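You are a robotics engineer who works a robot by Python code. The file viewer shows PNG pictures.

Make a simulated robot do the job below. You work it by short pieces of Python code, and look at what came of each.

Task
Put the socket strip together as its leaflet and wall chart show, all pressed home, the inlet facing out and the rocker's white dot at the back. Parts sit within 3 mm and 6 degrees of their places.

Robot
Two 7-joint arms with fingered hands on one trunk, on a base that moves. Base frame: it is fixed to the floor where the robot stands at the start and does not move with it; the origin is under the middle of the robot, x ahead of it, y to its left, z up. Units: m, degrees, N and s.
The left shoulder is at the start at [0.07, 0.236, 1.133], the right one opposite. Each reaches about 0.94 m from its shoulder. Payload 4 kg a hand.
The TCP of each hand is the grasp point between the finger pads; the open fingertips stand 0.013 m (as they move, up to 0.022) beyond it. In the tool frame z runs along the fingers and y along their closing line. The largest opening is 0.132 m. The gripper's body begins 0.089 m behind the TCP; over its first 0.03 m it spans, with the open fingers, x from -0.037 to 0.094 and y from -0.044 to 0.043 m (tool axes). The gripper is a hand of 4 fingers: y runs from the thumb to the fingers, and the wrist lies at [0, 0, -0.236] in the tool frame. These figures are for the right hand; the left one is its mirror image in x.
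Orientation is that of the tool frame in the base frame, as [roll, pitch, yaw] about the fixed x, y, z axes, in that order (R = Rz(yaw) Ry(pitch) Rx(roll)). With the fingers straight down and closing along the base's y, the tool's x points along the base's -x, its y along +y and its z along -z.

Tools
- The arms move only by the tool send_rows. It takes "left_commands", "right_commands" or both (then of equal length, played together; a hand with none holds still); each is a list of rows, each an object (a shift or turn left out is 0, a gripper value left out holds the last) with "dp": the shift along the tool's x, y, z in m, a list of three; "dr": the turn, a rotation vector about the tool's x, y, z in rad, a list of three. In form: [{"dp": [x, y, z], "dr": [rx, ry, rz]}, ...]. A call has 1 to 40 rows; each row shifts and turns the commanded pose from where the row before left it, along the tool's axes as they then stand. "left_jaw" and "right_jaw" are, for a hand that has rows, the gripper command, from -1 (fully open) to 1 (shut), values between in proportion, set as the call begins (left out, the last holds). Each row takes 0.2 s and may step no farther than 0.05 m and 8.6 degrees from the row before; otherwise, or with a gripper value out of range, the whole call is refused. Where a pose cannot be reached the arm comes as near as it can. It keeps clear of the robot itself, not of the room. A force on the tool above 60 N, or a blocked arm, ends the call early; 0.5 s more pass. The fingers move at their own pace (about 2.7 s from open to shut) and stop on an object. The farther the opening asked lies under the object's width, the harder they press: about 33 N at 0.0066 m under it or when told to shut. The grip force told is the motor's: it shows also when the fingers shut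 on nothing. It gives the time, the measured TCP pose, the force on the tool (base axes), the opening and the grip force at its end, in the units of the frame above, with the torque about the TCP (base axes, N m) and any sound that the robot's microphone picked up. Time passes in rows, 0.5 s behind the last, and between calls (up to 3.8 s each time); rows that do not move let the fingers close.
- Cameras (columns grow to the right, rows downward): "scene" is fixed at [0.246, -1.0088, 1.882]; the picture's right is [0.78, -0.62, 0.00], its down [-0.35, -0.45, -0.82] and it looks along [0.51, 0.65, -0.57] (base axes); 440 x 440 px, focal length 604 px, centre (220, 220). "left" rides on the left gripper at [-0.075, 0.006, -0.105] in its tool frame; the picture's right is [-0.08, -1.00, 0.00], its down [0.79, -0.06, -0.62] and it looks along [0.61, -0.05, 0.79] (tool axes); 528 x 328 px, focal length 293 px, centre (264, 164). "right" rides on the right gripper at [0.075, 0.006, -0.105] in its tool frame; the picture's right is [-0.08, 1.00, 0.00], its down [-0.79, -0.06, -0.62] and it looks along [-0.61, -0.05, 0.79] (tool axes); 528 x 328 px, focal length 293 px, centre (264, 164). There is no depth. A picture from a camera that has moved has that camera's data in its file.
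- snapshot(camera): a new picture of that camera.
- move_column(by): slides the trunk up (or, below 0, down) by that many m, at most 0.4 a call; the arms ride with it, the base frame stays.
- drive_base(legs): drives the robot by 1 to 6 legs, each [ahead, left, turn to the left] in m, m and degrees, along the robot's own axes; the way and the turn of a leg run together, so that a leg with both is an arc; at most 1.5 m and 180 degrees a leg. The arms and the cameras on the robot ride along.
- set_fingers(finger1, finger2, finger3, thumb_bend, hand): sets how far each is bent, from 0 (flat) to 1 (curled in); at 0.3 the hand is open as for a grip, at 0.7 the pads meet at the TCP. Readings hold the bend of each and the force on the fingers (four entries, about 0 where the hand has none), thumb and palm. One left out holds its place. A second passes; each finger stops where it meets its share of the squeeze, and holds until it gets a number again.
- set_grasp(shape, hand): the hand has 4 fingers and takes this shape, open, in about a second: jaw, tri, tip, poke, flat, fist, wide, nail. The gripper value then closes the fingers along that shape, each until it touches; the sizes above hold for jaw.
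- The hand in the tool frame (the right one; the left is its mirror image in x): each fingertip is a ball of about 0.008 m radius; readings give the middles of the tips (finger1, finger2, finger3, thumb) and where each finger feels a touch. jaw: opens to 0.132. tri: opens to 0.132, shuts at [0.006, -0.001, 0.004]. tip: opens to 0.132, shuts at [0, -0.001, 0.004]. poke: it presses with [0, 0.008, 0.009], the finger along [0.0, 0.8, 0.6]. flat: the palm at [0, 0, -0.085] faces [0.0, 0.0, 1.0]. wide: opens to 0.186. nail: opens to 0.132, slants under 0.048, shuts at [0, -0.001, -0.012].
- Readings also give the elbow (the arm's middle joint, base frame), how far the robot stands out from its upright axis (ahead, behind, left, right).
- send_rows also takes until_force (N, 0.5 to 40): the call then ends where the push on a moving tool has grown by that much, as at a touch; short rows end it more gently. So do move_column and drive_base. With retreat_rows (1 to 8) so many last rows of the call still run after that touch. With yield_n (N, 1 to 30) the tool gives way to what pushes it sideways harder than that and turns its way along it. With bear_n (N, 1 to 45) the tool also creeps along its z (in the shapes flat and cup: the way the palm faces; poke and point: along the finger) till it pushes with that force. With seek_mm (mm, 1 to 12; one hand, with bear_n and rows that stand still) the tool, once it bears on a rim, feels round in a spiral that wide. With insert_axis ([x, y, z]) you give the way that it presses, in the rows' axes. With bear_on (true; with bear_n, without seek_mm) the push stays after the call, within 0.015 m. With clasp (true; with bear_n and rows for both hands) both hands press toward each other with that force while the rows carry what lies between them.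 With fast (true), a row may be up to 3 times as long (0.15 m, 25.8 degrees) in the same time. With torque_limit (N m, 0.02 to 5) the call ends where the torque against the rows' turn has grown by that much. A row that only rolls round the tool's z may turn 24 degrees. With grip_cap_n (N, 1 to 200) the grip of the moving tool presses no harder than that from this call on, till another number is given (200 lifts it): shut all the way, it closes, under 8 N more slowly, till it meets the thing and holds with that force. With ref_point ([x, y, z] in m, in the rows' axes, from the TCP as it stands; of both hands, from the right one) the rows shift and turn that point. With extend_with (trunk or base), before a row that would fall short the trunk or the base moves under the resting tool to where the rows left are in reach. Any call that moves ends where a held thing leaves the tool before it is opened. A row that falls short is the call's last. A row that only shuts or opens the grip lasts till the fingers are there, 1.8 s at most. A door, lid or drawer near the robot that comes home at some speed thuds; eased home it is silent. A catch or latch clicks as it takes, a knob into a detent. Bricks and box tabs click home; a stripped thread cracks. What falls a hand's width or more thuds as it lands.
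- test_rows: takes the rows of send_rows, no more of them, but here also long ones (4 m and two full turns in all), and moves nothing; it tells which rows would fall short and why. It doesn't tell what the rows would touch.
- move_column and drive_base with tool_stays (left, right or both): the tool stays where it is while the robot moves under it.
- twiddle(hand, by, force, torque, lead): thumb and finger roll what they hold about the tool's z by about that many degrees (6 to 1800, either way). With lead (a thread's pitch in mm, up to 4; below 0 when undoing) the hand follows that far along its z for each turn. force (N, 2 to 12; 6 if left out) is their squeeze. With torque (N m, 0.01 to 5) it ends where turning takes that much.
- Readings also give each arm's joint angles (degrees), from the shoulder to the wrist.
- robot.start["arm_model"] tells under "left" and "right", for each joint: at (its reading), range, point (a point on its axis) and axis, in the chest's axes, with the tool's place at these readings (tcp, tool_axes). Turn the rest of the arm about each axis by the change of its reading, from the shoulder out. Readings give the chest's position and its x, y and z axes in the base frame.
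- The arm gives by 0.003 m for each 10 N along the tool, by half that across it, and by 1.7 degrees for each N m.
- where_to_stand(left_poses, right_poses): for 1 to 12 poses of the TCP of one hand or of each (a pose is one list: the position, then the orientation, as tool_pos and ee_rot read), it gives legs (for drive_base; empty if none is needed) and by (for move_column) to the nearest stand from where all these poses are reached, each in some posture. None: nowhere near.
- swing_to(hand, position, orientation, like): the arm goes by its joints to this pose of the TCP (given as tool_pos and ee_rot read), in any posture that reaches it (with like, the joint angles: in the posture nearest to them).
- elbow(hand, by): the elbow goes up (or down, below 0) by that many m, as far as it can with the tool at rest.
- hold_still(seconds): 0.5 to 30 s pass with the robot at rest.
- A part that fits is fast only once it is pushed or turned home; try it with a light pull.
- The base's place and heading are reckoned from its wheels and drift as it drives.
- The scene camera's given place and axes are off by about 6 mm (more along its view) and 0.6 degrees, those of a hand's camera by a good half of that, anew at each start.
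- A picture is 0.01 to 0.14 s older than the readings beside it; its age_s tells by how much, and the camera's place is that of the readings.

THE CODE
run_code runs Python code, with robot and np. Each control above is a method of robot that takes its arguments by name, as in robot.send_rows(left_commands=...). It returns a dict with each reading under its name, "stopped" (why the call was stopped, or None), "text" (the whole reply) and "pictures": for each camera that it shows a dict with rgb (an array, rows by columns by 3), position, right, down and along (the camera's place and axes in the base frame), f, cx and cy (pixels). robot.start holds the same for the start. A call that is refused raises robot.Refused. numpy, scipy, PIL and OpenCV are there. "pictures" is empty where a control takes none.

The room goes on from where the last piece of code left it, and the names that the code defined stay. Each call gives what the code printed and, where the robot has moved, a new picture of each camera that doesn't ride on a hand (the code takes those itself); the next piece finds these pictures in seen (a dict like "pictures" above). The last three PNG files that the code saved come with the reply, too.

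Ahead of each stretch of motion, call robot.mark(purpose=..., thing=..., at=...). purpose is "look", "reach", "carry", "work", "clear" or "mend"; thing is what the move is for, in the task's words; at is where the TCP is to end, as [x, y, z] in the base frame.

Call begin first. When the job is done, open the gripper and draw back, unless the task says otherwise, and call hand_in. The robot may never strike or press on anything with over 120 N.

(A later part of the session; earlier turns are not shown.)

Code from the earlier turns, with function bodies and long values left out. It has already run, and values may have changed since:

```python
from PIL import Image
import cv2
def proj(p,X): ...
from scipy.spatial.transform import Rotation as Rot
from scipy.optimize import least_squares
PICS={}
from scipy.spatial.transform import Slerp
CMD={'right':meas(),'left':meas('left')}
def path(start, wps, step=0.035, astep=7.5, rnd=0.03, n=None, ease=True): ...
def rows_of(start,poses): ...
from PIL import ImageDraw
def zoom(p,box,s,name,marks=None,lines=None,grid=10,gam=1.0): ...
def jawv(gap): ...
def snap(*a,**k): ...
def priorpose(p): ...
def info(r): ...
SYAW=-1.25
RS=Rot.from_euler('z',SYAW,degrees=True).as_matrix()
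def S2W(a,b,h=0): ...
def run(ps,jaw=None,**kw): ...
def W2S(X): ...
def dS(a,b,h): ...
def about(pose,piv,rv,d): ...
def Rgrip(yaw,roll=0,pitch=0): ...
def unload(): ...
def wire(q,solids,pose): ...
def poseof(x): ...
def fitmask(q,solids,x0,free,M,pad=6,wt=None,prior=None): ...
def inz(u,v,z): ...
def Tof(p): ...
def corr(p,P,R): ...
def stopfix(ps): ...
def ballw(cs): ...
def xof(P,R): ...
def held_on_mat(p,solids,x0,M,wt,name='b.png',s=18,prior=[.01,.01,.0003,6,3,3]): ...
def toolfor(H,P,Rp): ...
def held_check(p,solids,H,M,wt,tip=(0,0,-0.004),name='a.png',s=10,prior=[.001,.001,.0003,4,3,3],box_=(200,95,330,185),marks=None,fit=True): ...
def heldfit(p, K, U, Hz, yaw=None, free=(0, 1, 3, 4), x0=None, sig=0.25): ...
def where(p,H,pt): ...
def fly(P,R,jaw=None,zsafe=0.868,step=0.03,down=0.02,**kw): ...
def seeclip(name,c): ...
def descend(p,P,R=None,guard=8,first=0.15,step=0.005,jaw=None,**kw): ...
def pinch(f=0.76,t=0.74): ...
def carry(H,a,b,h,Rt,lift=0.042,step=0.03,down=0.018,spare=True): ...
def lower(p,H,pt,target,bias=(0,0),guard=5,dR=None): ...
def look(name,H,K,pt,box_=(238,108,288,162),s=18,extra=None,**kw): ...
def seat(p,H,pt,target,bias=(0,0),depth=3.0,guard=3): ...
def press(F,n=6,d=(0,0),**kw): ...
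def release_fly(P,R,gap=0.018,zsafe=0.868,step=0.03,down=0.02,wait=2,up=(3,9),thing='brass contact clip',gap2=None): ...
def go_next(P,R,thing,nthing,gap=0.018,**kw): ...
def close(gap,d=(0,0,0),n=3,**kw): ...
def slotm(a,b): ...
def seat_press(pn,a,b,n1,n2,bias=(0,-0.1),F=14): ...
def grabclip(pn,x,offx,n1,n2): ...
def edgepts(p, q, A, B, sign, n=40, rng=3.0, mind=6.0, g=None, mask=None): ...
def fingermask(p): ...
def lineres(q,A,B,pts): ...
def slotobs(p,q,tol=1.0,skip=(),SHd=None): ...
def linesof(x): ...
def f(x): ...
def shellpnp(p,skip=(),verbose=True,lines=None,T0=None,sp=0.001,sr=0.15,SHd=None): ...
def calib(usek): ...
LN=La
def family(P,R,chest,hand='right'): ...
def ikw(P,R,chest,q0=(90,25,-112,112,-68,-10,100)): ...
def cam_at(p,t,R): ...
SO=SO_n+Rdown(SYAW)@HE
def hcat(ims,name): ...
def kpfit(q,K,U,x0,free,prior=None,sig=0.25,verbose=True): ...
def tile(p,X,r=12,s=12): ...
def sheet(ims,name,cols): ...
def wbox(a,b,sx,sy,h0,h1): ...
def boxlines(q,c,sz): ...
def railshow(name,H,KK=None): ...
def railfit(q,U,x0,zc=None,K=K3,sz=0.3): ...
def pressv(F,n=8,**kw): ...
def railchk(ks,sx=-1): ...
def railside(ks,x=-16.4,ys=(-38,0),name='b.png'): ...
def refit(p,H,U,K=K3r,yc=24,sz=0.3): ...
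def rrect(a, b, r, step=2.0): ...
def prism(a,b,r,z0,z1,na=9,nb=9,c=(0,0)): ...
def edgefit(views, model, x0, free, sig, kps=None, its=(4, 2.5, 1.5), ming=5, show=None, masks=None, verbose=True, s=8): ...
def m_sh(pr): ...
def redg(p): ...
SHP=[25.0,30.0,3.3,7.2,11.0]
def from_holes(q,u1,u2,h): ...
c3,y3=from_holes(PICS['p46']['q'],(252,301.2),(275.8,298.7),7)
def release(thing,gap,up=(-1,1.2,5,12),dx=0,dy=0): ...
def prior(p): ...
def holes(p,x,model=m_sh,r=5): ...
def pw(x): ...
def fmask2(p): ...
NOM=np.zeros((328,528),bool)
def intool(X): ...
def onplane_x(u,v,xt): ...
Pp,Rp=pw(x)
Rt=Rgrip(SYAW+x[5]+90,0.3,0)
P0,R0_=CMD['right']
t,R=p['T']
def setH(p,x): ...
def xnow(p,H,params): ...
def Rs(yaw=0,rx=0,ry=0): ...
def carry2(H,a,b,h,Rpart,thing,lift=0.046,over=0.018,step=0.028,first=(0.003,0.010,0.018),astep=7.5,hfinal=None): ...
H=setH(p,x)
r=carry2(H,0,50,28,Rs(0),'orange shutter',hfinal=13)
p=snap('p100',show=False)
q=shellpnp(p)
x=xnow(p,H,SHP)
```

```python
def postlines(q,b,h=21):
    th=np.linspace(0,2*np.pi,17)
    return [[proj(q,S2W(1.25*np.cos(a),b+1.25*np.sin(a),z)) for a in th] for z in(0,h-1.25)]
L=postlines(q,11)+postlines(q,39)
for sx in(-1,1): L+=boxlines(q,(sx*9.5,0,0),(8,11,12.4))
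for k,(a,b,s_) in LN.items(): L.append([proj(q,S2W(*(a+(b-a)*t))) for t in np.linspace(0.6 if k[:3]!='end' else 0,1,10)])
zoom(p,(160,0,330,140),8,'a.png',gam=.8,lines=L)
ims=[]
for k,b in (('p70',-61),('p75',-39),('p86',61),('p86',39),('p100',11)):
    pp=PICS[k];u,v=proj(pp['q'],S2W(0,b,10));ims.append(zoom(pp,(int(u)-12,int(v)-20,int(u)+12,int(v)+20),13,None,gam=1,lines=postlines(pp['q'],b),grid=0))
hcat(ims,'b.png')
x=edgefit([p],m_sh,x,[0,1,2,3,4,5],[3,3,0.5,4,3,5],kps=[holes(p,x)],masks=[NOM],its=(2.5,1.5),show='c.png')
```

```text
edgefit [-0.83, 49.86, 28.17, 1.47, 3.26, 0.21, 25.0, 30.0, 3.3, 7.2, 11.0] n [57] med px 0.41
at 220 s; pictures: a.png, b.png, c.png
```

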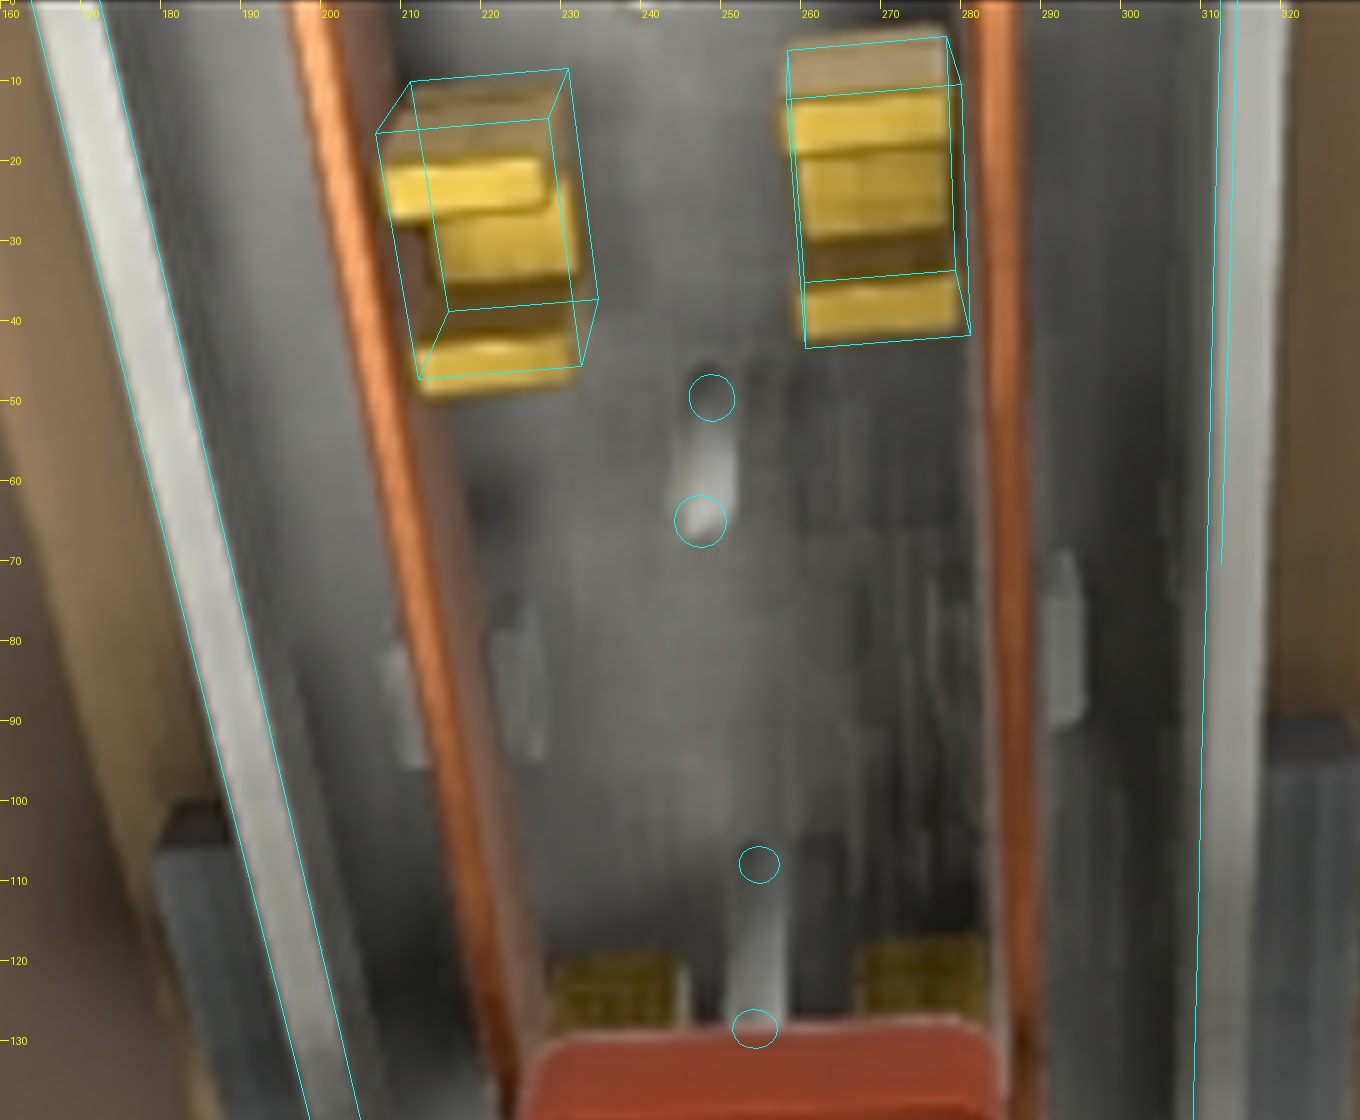

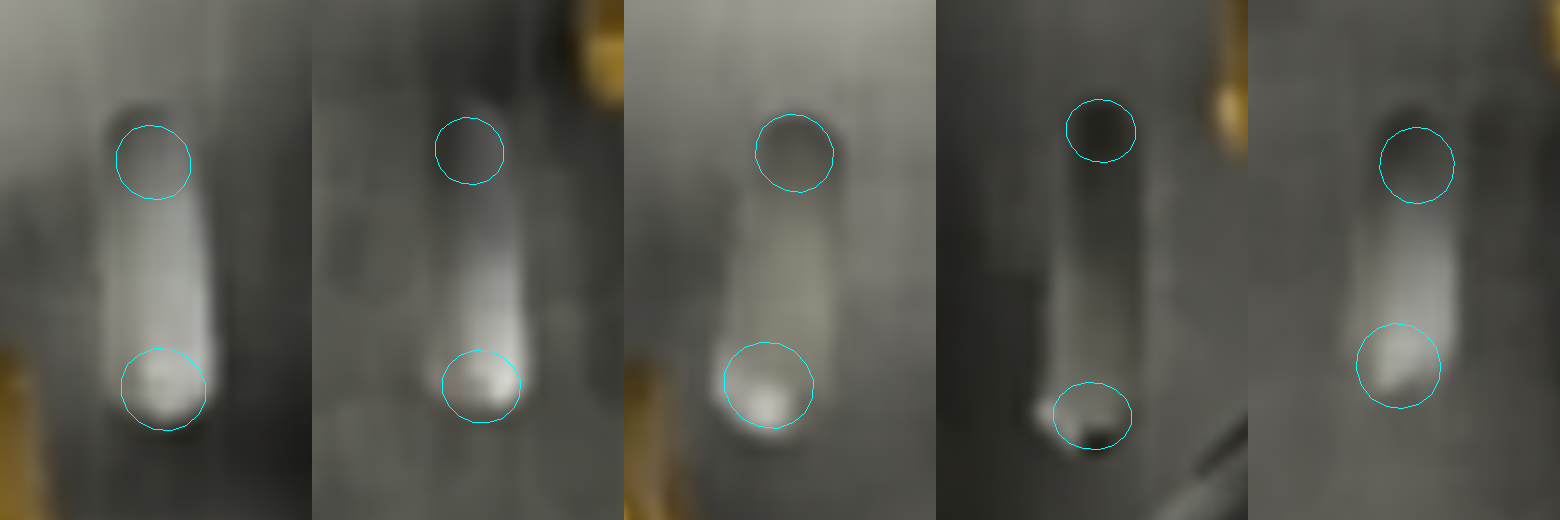

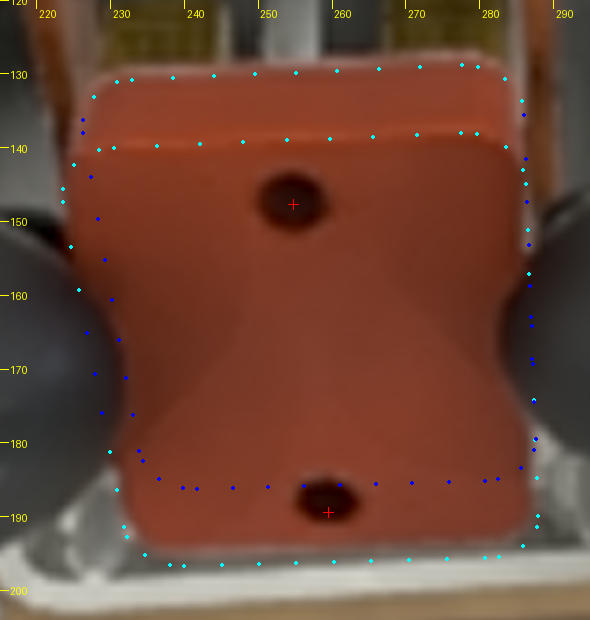

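```python
def chroma(p,w):
    pp=dict(p);g=p['f32']@np.array(w,np.float32);pp['f32']=np.dstack([g]*3);return pp
def shfit(p,x,sig=(3,3,0.5,4,3,5),free=(0,1,2,3,4,5),show='c.png'):
    return edgefit([chroma(p,(1.3,-0.5,-0.5))],m_sh,x,free,sig,kps=[holes(p,x)],masks=[NOM],its=(2.5,1.5,1.2),show=show)
x=shfit(p,xnow(p,H,SHP));H=setH(p,x)
r=lower(p,H,(0,0,0),(0,50,22.6),dR=(-x[3]*0.7,-x[4]*0.7,-x[5]),guard=2)
p=snap('p101',show=False);q=shellpnp(p);print('tool',W2S(p['T'][0]))
x=shfit(p,xnow(p,H,SHP))
zoom(p,(190,0,330,210),5,'b.png',gam=.7,lines=postlines(q,11)+postlines(q,39))
```

```text
edgefit [-0.72, 48.91, 28.27, -1.7, 1.95, -0.14, 25.0, 30.0, 3.3, 7.2, 11.0] n [58] med px 0.57
shift [ 0.72  1.09 -5.67]
t 220.6 stop: None | pos [0.786, 0.0596, 0.8294] [-179.3, 0.5, -91.2] F [-0.7, 0.0, 0.9] T [0.01, -0.02, 0.03] gap 0.0208 grip 4.9
   meas-cmd mm [-2.4 -0.9  0.3] deg [-0.07  0.11 -0.17]
right_finger forces: [0.0, 3.8, 0.1, 0.0, 3.5, 0.0]
right_fingertips: [[0.0229, 0.0867, -0.0001], [-0.0007, 0.0169, -0.0111], [-0.023, 0.0834, 0.0019], [-0.0011, -0.0224, -0.0137]]
right_touch: [-, [0.0001, 0.0104, -0.0111], -, [-0.0005, -0.0141, -0.0102]]
right_joint angles: [93.4, 15.1, -119.5, 112.9, -61.5, -8.7, 6.5]
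loc: slots [] edges {'backOut': 11, 'backIn': 6, 'matTop': 11, 'endOutL': 8, 'endInL': 8} med res 0.24 corr [ 1.6   0.19 -0.72 -0.02  0.27  0.2 ]
tool [-0.8972 50.355  18.7908]
edgefit [-0.06, 51.23, 21.69, 2.23, 1.56, 0.32, 25.0, 30.0, 3.3, 7.2, 11.0] n [57] med px 0.18
at 221 s; pictures: scene, c.png, b.png
```

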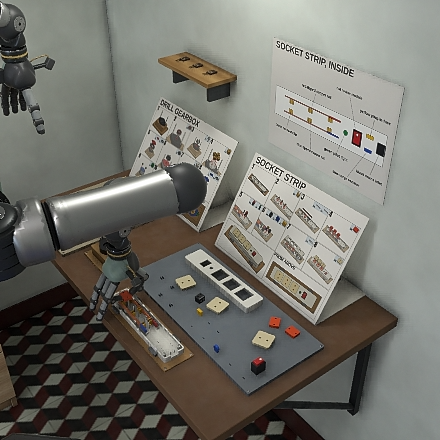

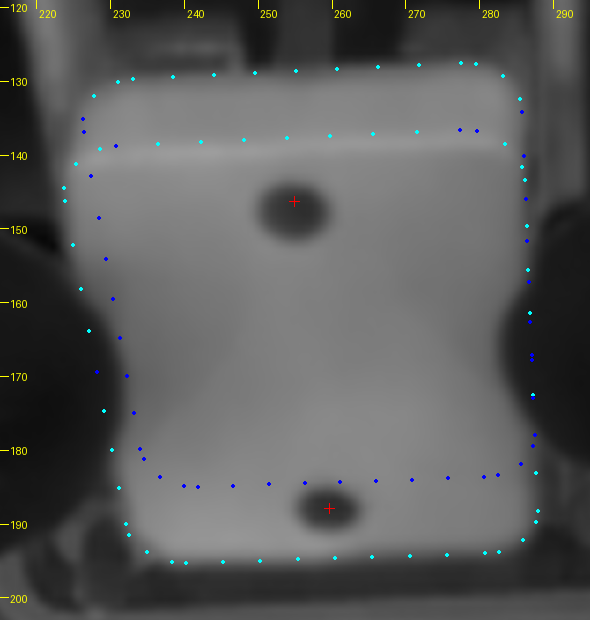

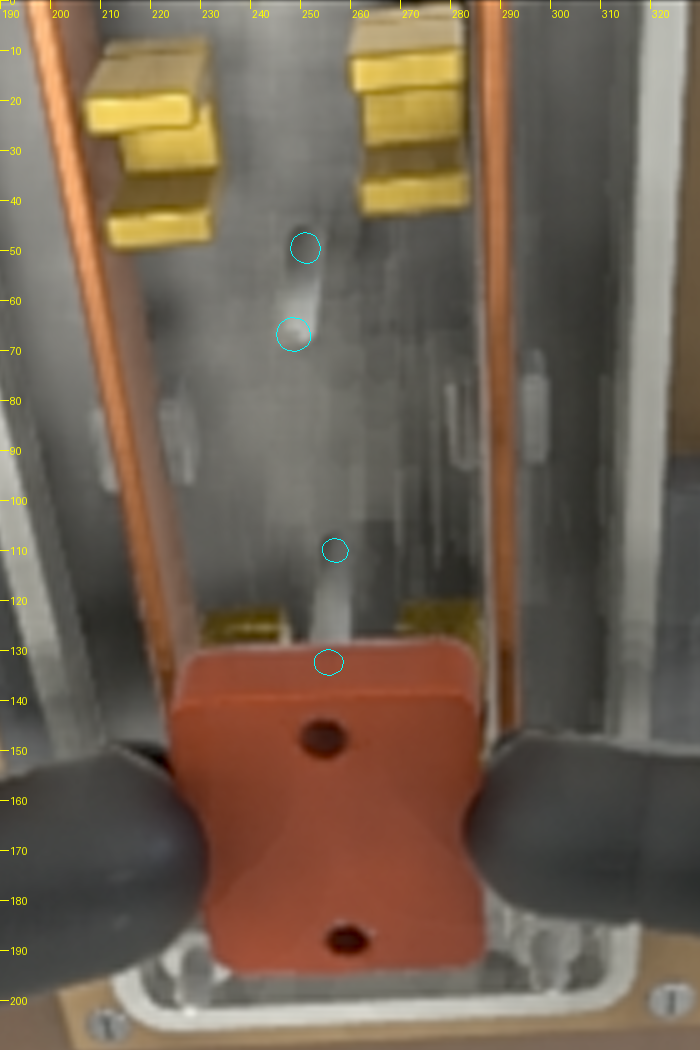

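```python
p99=PICS['p99'];x99=np.r_[183.92,93.1,-0.11,0,0,-73.27,SHP]
def holefit(p,x,model=m_sh,free=(0,1,5),r=5):
    o=holes(p,x,model,r);x=np.array(x,float);free=list(free);K=np.array(model(x[6:])[3])
    def f(z):
        y=x.copy();y[free]=z;P_,R_=pw(y);return np.concatenate([proj(p['q'],P_+R_@K[i]/1000)-uv for i,uv in o]+[(z-x[free])*1e-3])
    s=least_squares(f,x[free]);x[free]=s.x;print('holefit',x[:6].round(2),'res',s.fun[:2*len(o)].round(2));return x
x99=holefit(p99,x99);H=setH(p99,x99)
x=holefit(p,xnow(p,H,SHP));H=setH(p,x)
robot.mark(purpose='carry',thing='orange shutter',at=[float(v) for v in S2W(-1,49.5,9)])
def seat2(p,H,x,target,hs,guard=2.5,bias=(0,0),kr=0.8,pt=(0,0,0)):
    d=np.array(target[:2],float)-x[:2]+bias;P0,R0_=CMD['right'];piv=P0+R0_@(H[0]+H[1]@np.array(pt));yw=target[2] if len(target)>2 else 0
    dR=np.array([-x[3]*kr,-x[4]*kr,yw-x[5]]);print('shift',d.round(2),dR.round(2))
    ps=[about((P0,R0_),piv,dR,dS(d[0],d[1],-h)) for h in hs]
    r=run(ps,until_force=guard);info(r)
    if r['stopped']: stopfix(ps)
    return r
r=seat2(p,H,x,(0,50),(0,0.5,1.5,2.5,3.5,5,6.5,8,9.5,11,12),guard=2.5)
p=snap('p102',show=False);q=shellpnp(p);print('tool',W2S(p['T'][0]))
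x=xnow(p,H,SHP);print(x[:6].round(2))
zoom(p,(190,80,330,210),8,'b.png',gam=.7,lines=postlines(q,61)+postlines(q,39))
```

```text
holefit [183.83  93.11  -0.11   0.     0.   -73.41] res [-0.   -0.07  0.01  0.09]
holefit [ 0.15 50.58 22.79  0.3  -0.88  0.05] res [-0.01 -0.25  0.01  0.31]
shift [-0.15 -0.58] [-0.24  0.71 -0.05]
t 222.8 stop: stopped in row 8 (right hand): the force on the tool changed by as much as was asked; the commanded pose now lies on the row's line, as far along as the tool got | pos [0.7852, 0.0593, 0.8238] [-179.9, 0.6, -91.2] F [-0.1, -1.5, 0.8] T [0.01, 0.0, 0.02] gap 0.0211 grip 4.8
   meas-cmd mm [-3.  -0.6  6.7] deg [ 0.26 -0.01 -0.12]
right_finger forces: [0.1, 3.7, 0.0, 0.0, 4.0, 0.0]
right_fingertips: [[0.0229, 0.0867, -0.0001], [0.0002, 0.0167, -0.0109], [-0.023, 0.0834, 0.0019], [-0.0011, -0.0224, -0.0137]]
right_touch: [-, [0.0005, 0.0116, -0.0107], -, [-0.0001, -0.0145, -0.0107]]
right_joint angles: [92.6, 14.9, -119.8, 112.0, -61.3, -8.5, 5.8]
stopped in row 8 (right hand): the force on the tool changed by as much as was asked; the commanded pose now lies on the row's line, as far along as the tool got
loc: slots [] edges {'backOut': 11, 'backIn': 6, 'matTop': 11, 'endOutL': 8, 'endInL': 8} med res 0.23 corr [ 1.11  0.33 -0.52 -0.02  0.13  0.2 ]
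tool [-1.2841 49.4474 12.4868]
[-0.2  49.67 16.48  0.25 -0.39  0.07]
at 223 s; pictures: scene, b.png
```

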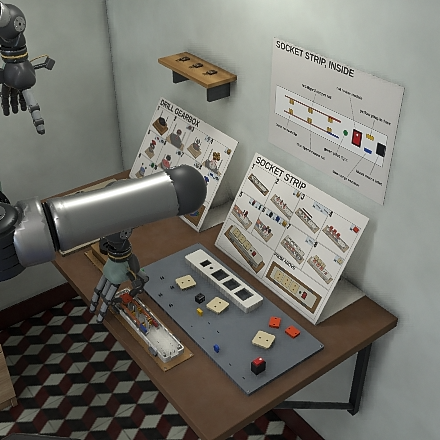

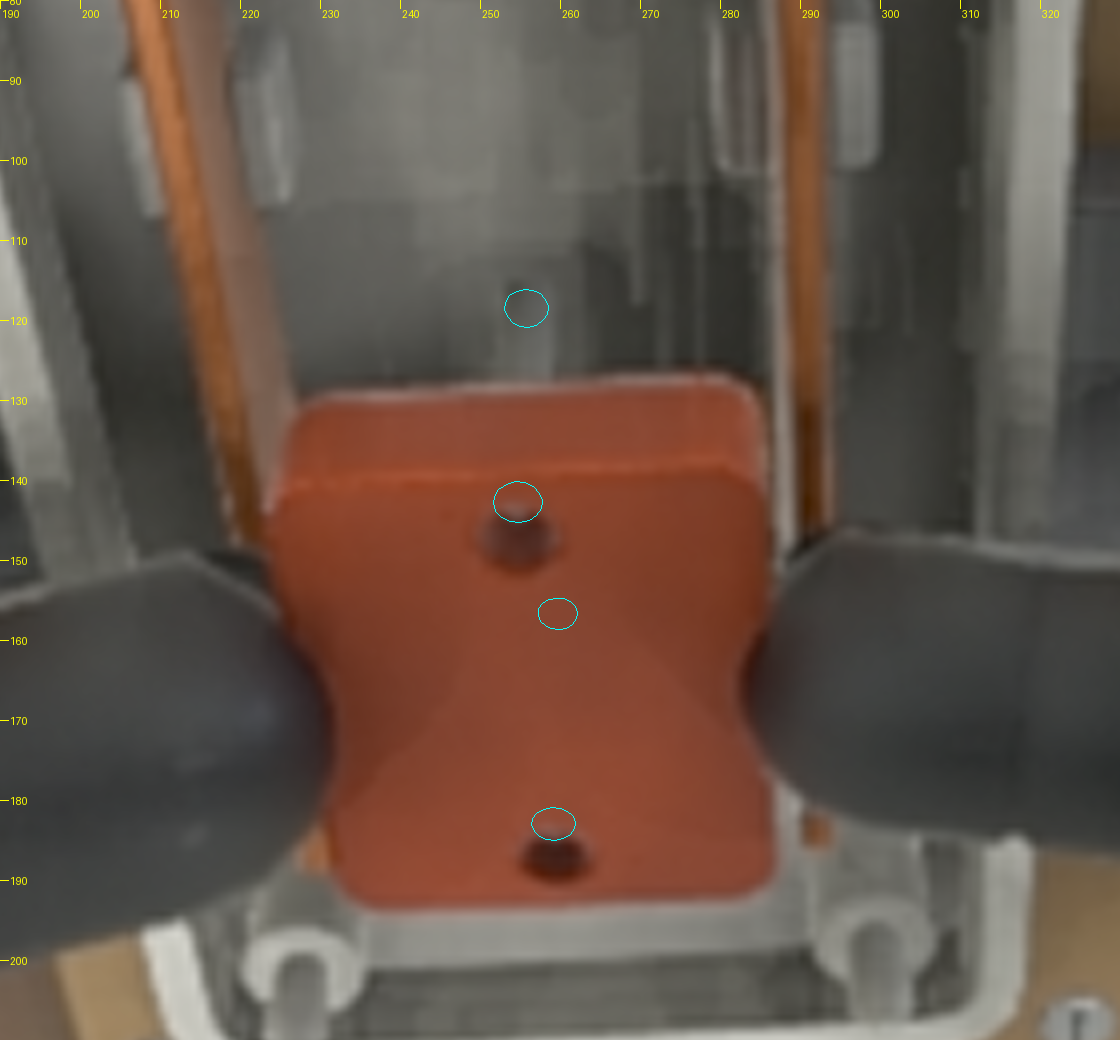

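```python
robot.mark(purpose='work',thing='orange shutter',at=[float(v) for v in S2W(-1,49.5,10)])
r=press(10,7)
p=snap('p103',show=False);q=shellpnp(p);print('tool',W2S(p['T'][0]))
x=xnow(p,H,SHP);print(x[:6].round(2))
mk=[proj(q,S2W(0,b,h)) for b in(39,61) for h in(20,23.5)]
zoom(p,(190,80,330,210),8,'b.png',gam=.7,marks=mk)
```

```text
t 224.4 stop: None | pos [0.7868, 0.0599, 0.8215] [-179.8, 0.6, -91.2] F [-0.4, -3.1, 10.2] T [0.0, -0.04, 0.0] gap 0.0228 grip 5.5
   meas-cmd mm [-1.4 -0.  -2.3] deg [ 0.26 -0.11 -0.12]
right_mean force: [-0.42, -1.58, 7.96]
right_finger forces: [0.1, 9.0, 0.1, 0.1, 7.6, 0.0]
right_fingertips: [[0.0229, 0.0867, -0.0001], [0.0002, 0.0169, -0.0128], [-0.023, 0.0834, 0.0019], [0.0008, -0.0208, -0.0138]]
right_touch: [-, [-0.0003, 0.0108, -0.0089], -, [0.0006, -0.0143, -0.0094]]
right_joint angles: [92.3, 14.9, -119.9, 111.6, -61.1, -8.7, 5.5]
loc: slots [] edges {'backOut': 11, 'backIn': 6, 'matTop': 10, 'endOutL': 8, 'endInL': 8} med res 0.25 corr [ 0.92 -0.63 -1.15 -0.06  0.07  0.18]
tool [-0.7934 50.0794 10.0951]
[ 0.27 50.3  14.09  0.24 -0.63  0.04]
at 224 s; pictures: scene, b.png
```

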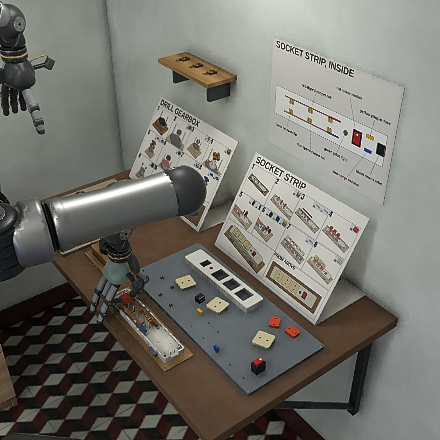

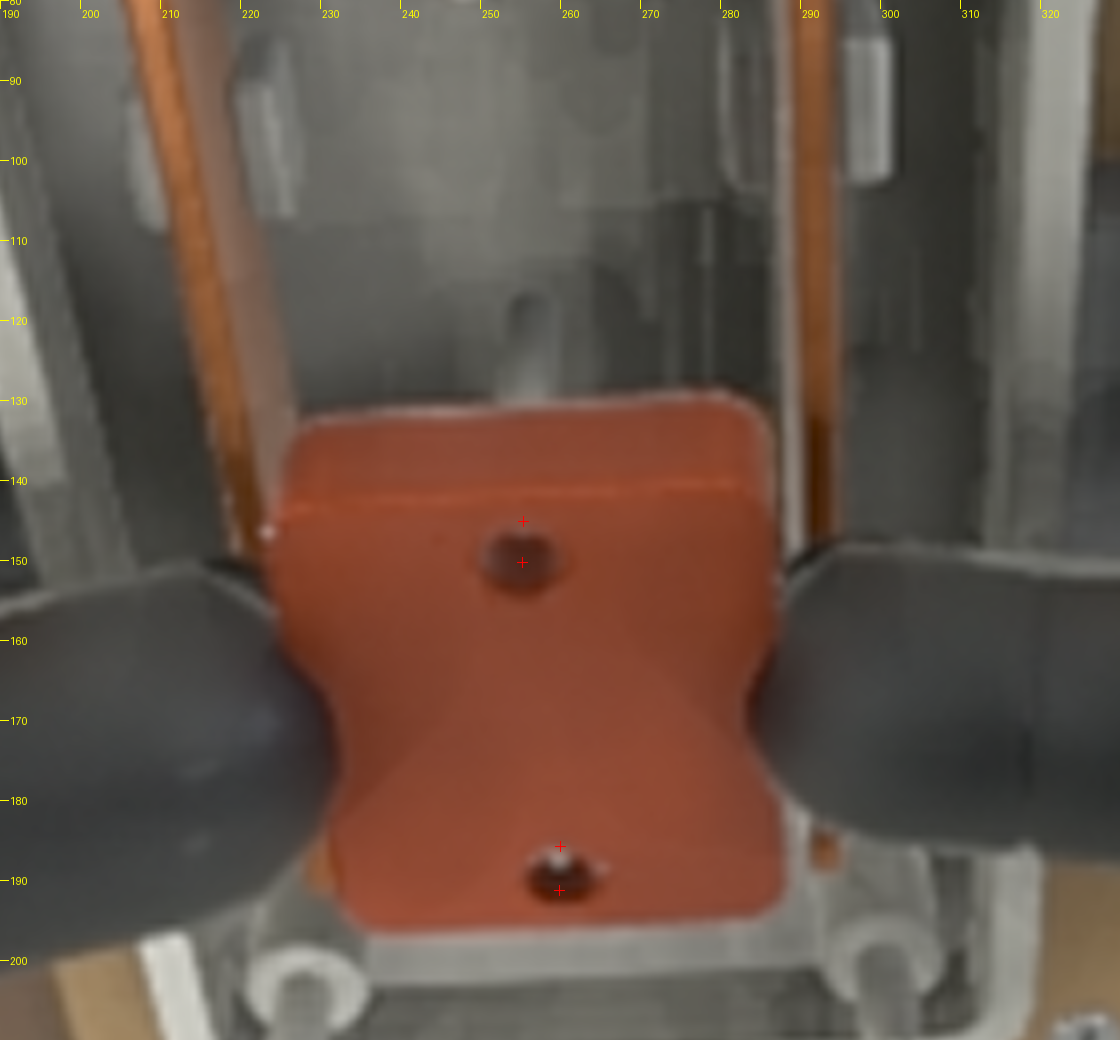

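```python
for k in('p102','p103'):
    pp=PICS[k];xx=holefit(pp,np.r_[0,50,16,0,0,0,SHP],free=(0,2,3,5),r=4)
r=release('orange shutter',0.030,up=(-0.5,1.5,6,12.5));assert not r['stopped']
p=snap('p104',show=False);q=shellpnp(p);print('tool',W2S(p['T'][0]))
xx=holefit(p,np.r_[0,50,16,0,0,0,SHP],free=(0,2,3,5),r=4)
xx=edgefit([chroma(p,(1.3,-0.5,-0.5))],m_sh,xx,(0,1,2,3,4,5),(0.3,0.3,3,4,3,2),kps=[holes(p,xx,r=4)],masks=[NOM],its=(2.5,1.5,1.2),show='c.png')
mk=[proj(q,S2W(0,b,h)) for b in(39,61) for h in(20,23.5)]
zoom(p,(190,60,330,210),7,'b.png',gam=.7,marks=mk)
```

```text
holefit [-0.2  50.   15.53 -1.03  0.   -0.31] res [-0. -0.  0.  0.]
holefit [-0.06 50.   15.7  -1.73  0.    0.38] res [ 0. -0. -0.  0.]
t 225.7 stop: None | pos [0.7864, 0.0595, 0.8323] [-179.9, 0.6, -91.2] F [-0.3, -0.7, 0.4] T [0.03, 0.03, 0.0] gap 0.0289 grip 0.0
   meas-cmd mm [-1.8 -0.4 -1.7] deg [ 0.26 -0.01 -0.12]
right_finger forces: [0.0, 0.0, 0.0, 0.1, 0.1, 0.0]
right_fingertips: [[0.0232, 0.094, -0.005], [0.0002, 0.0225, -0.012], [-0.0226, 0.0924, -0.0034], [0.0001, -0.0248, -0.0135]]
right_joint angles: [93.5, 15.4, -119.0, 112.9, -62.1, -7.8, 6.3]
loc: slots [] edges {'backOut': 12, 'backIn': 7, 'matTop': 12, 'endOutL': 8, 'endInL': 8} med res 0.24 corr [ 0.73  0.02 -0.72 -0.03  0.07  0.21]
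tool [-1.0375 49.7993 21.5672]
holefit [-0.54 50.   15.13 -1.18  0.    0.33] res [ 0. -0. -0.  0.]
edgefit [-0.02, 49.98, 14.24, 0.25, -0.3, -0.16, 25.0, 30.0, 3.3, 7.2, 11.0] n [58] med px 0.28
at 226 s; pictures: scene, c.png, b.png
```

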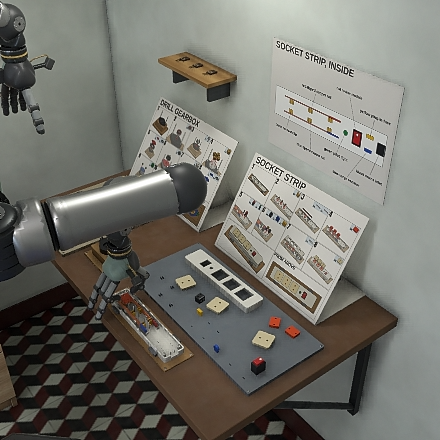

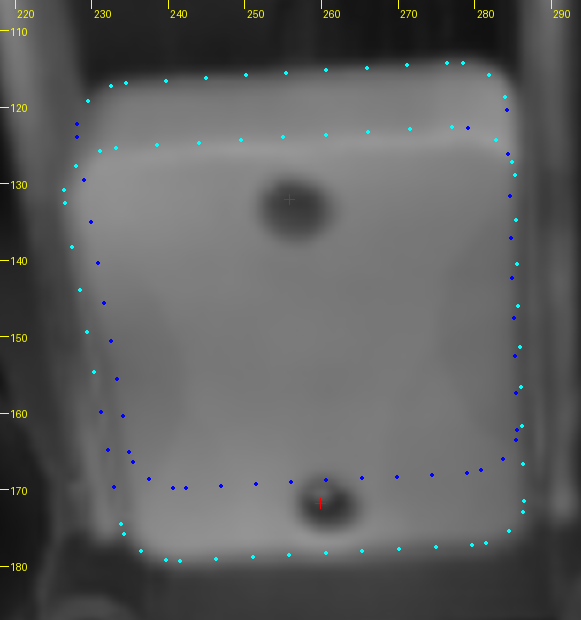

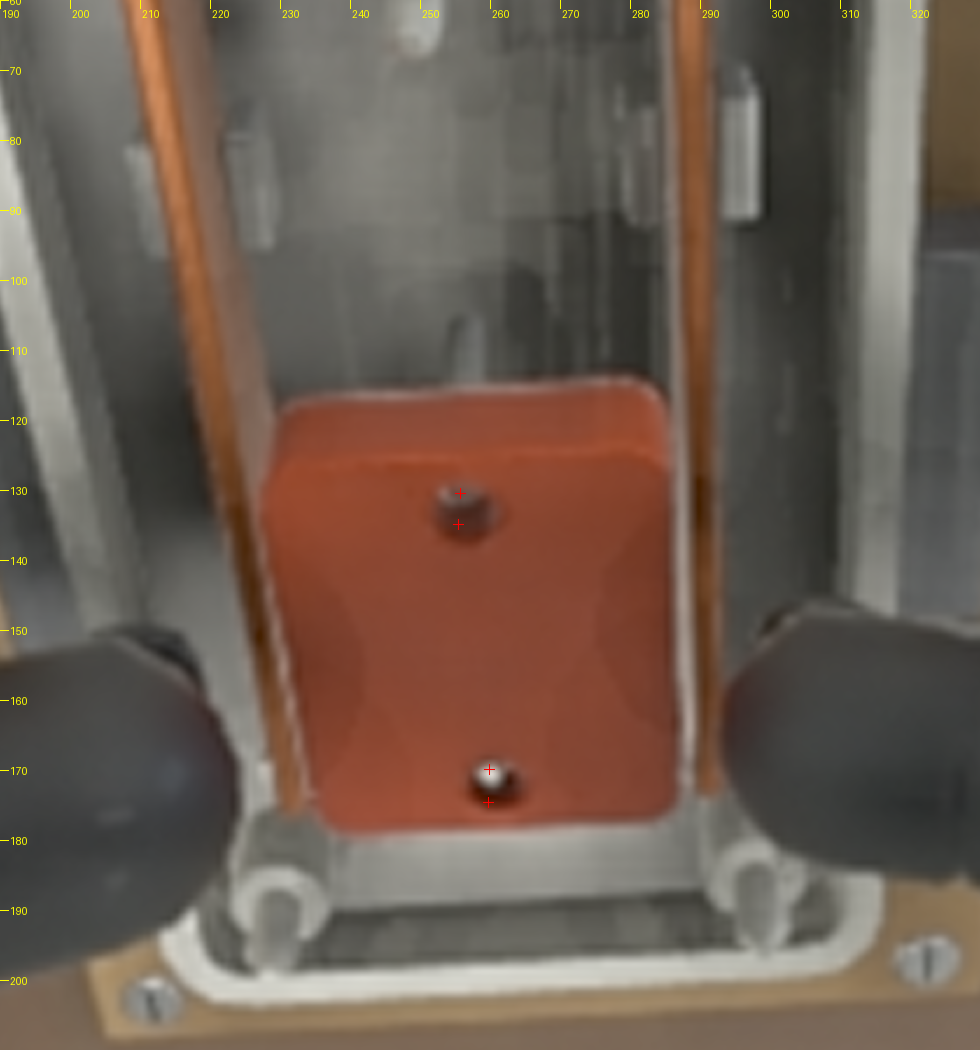

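```python
ims=[]
for k in('p76','p77'):
    pp=PICS[k];qq=pp['q'];mk=[proj(qq,S2W(a,b,h)) for a in(-5.5,13.5) for b in(-4.3,4.3) for h in(12,14,16)]+[proj(qq,S2W(0,b,h)) for b in(-11,11) for h in(0,15,21)]
    u,v=proj(qq,S2W(0,0,10));ims.append(zoom(pp,(int(u)-30,int(v)-26,int(u)+30,int(v)+28),13,None,gam=1,marks=mk,grid=5))
hcat(ims,'a.png')
pp=PICS['p91'];zoom(pp,(100,250,260,328),9,'b.png',grid=0)
```

```text
at 226 s; pictures: a.png, b.png
```

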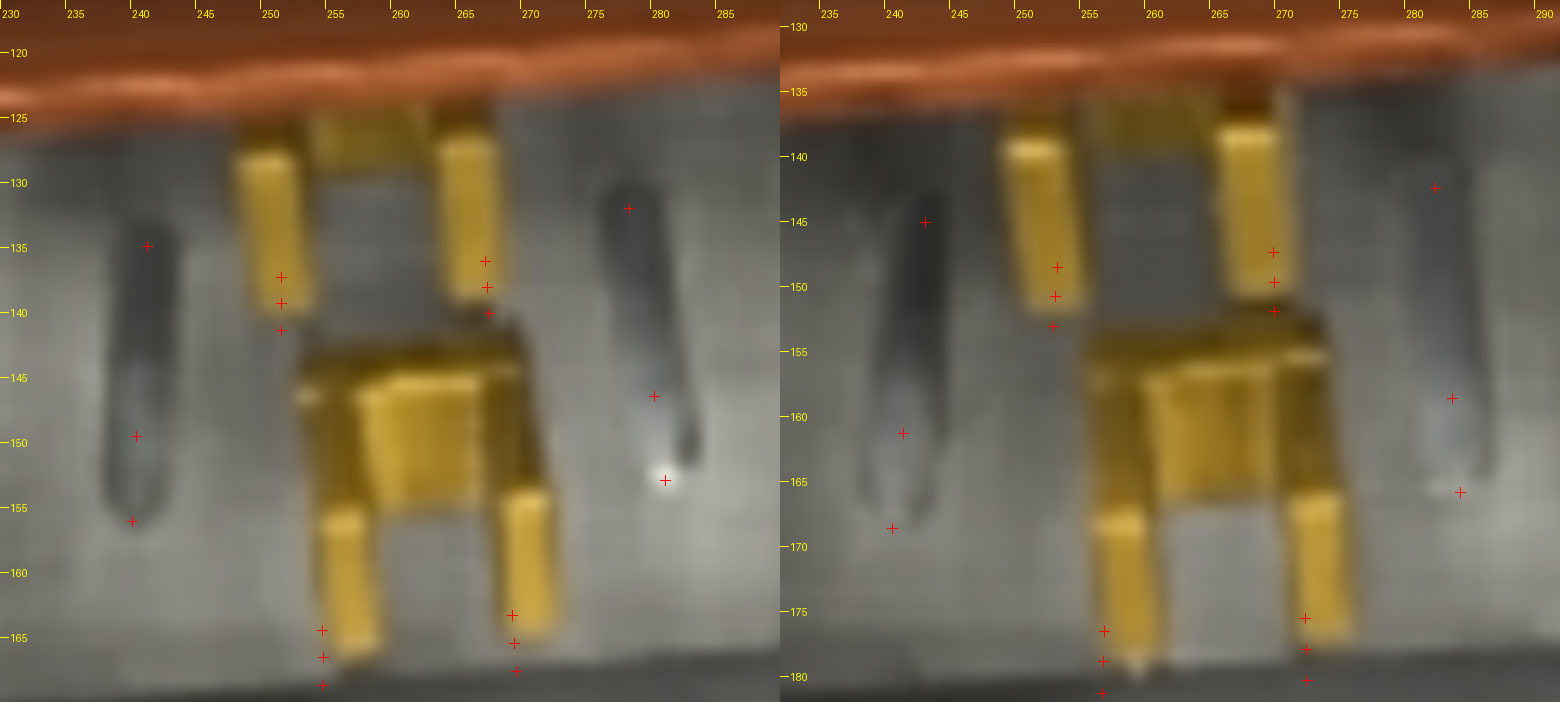

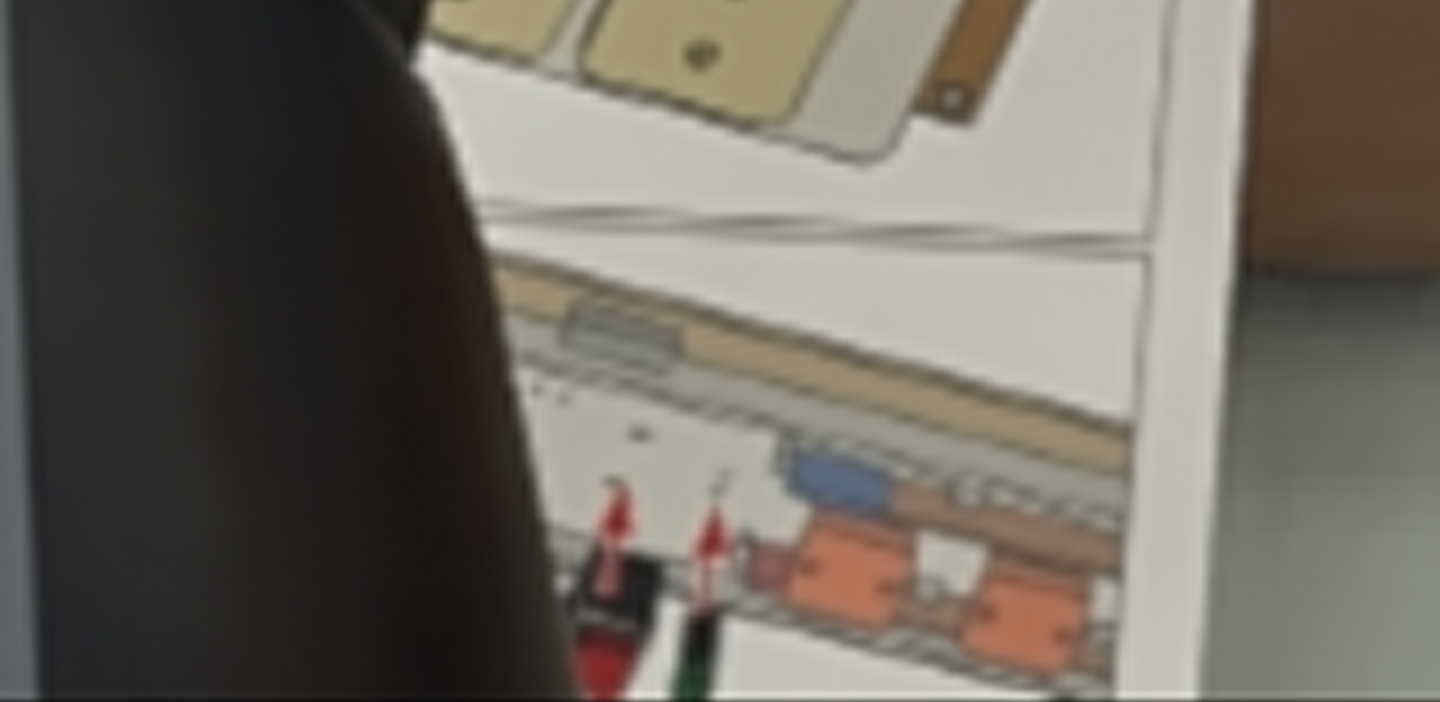

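```python
def ortho(p,z,box,s=3,name=None):
    q=p['q'] if 'q' in p else cam_at(p,*priorpose(p));a0,a1,b0,b1=box
    # picture: up = +a, left = +b
    A,B=np.meshgrid(np.arange(a1,a0,-1/s),np.arange(b1,b0,-1/s),indexing='ij')
    X=SO+np.stack([A,B,np.full_like(A,z)],-1)@RS.T/1000;uv=proj(q,X.reshape(-1,3)).reshape(A.shape+(2,)).astype(np.float32)-.5
    im=Image.fromarray(np.clip(cv2.remap(p['f32'],uv[...,0],uv[...,1],cv2.INTER_CUBIC),0,255).astype(np.uint8));d=ImageDraw.Draw(im)
    for a in range(int(np.ceil(a0/20))*20,a1,20): d.line([(0,(a1-a)*s),(10,(a1-a)*s)],fill=(255,255,0));d.text((12,(a1-a)*s-5),str(a),fill=(255,255,0))
    for b in range(int(np.ceil(b0/20))*20,b1,20): d.line([((b1-b)*s,0),((b1-b)*s,10)],fill=(255,255,0));d.text(((b1-b)*s-10,12),str(b),fill=(255,255,0))
    if name: im.save(name)
    return im
ortho(PICS['p2'],8,(50,380,-390,150),2.8,'a.png')
ortho(PICS['p46'],8,(60,380,-390,-120),3.5,'b.png')
```

```text
at 226 s; pictures: a.png, b.png
```

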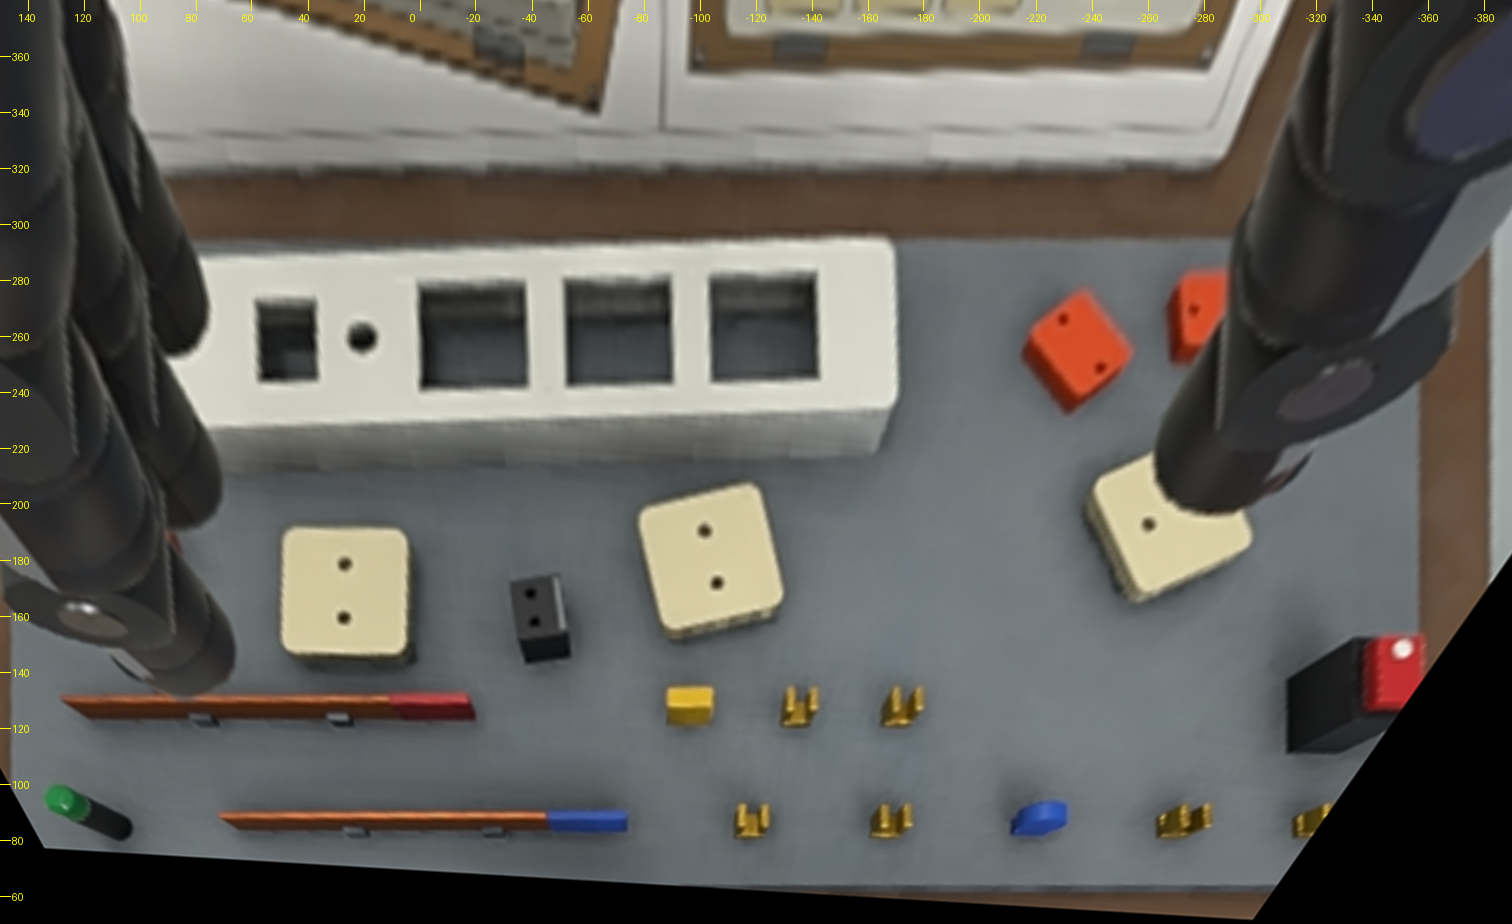

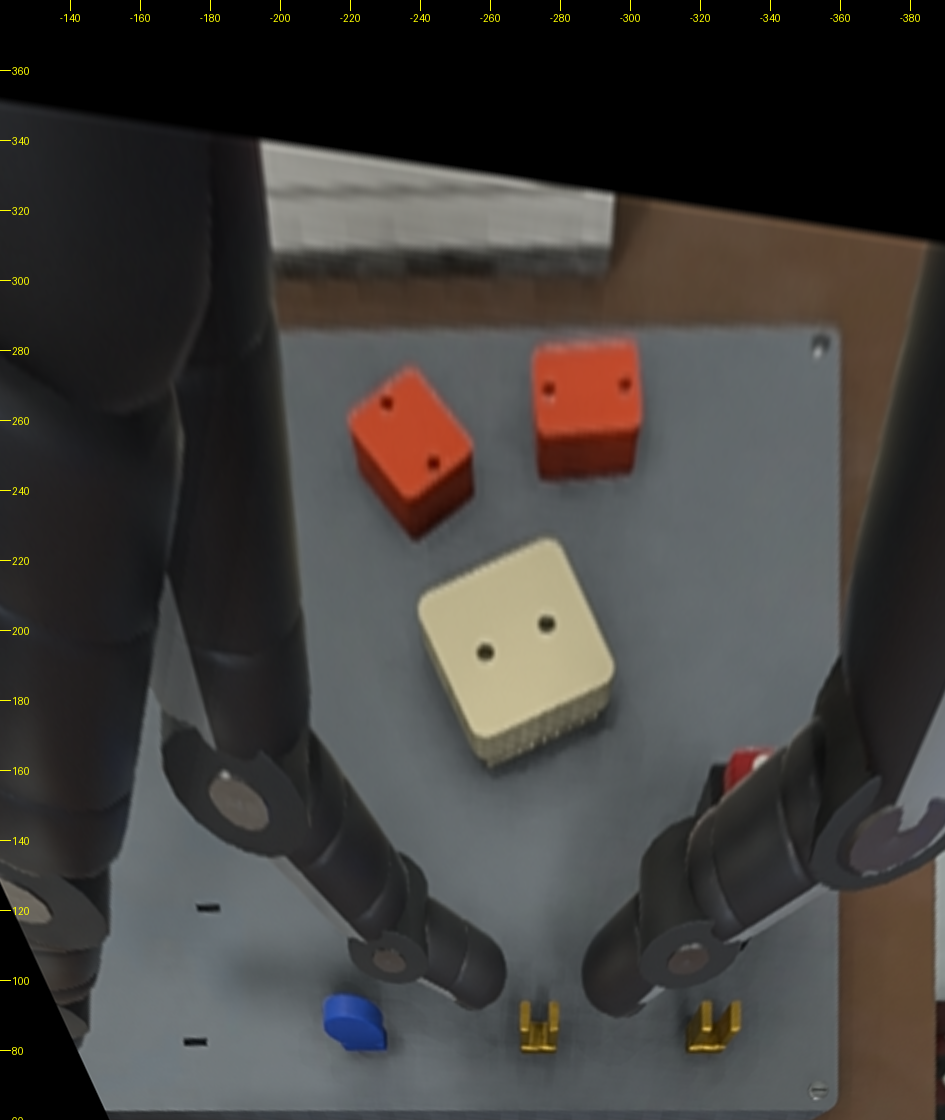

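```python
def flyto(P,R,thing,at,jaw=None,zs=52,up=None,step=0.034,astep=7.5,purpose='reach',**kw):
    P0,R0_=CMD['right'];z=SO[2]+zs/1000;P=np.array(P)
    robot.mark(purpose=purpose,thing=thing,at=[float(v) for v in at])
    Rm=Slerp([0,1],Rot.from_matrix([R0_,R]))([0.03,0.96]).as_matrix()
    d=P-P0;d[2]=0;n=np.linalg.norm(d);e=d/max(n,1e-6)*min(0.006,n/4)
    w=[(np.array([P0[0],P0[1],z])+e,Rm[0])] if P0[2]<z-0.004 else []
    if P[2]<z-0.004: w+=[(np.array([P[0],P[1],z])-e,Rm[1])]
    ps=path(CMD['right'],w+[(P,R)],step=step,rnd=0.025,astep=astep);ps+=[ps[-1]]
    tr=robot.test_rows(right_commands=rows_of(CMD['right'],ps))['text']
    assert 'every row is in reach' in tr,tr
    r=run(ps,jaw=jaw,**kw);info(r);return r
x=np.r_[c3[0],c3[1],-0.3,0,0,y3,SHP]
Rt=Rgrip(SYAW+y3+90+16,1.5,0)
print(robot.test_rows(right_commands=rows_of(CMD['right'],[(S2W(0,50,60),CMD['right'][1]),(S2W(c3[0],c3[1],50),Rt),(S2W(c3[0],c3[1],-5),Rt)]))['text'][:400])
r=flyto(S2W(c3[0],c3[1],28),Rt,'orange shutter',S2W(c3[0],c3[1],-4),jaw=jawv(0.037))
p=prior(snap('p105',show=False));print('tool',W2S(p['T'][0]))
zoom(p,(0,0,528,328),2.5,'b.png',gam=.8,grid=20,marks=[proj(p['q'],S2W(c3[0],c3[1],7))])
```

```text
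every row is in reach
right fingertips at the last pose, as now bent (base frame): [[0.969, -0.336, 0.811], [1.03, -0.291, 0.817], [0.956, -0.291, 0.811], [1.074, -0.276, 0.817]]
t 230.2 stop: None | pos [1.0502, -0.2811, 0.8372] [178.7, 0.2, -71.1] F [-0.3, -0.2, 0.2] T [0.0, -0.04, 0.01] gap 0.0354 grip 0.0
   meas-cmd mm [-2.3  2.6 -1.6] deg [ 0.25 -0.13  0.27]
right_finger forces: [0.1, 0.0, 0.1, 0.0, 0.1, 0.0]
right_fingertips: [[0.0233, 0.1029, -0.0125], [0.0014, 0.0261, -0.0112], [-0.0228, 0.1001, -0.0103], [0.0004, -0.028, -0.012]]
right_joint angles: [89.1, 27.4, -126.8, 42.7, -63.3, 25.9, -86.9]
tool [ 269.148  -285.1328   26.3495]
at 230 s; pictures: scene, b.png
```

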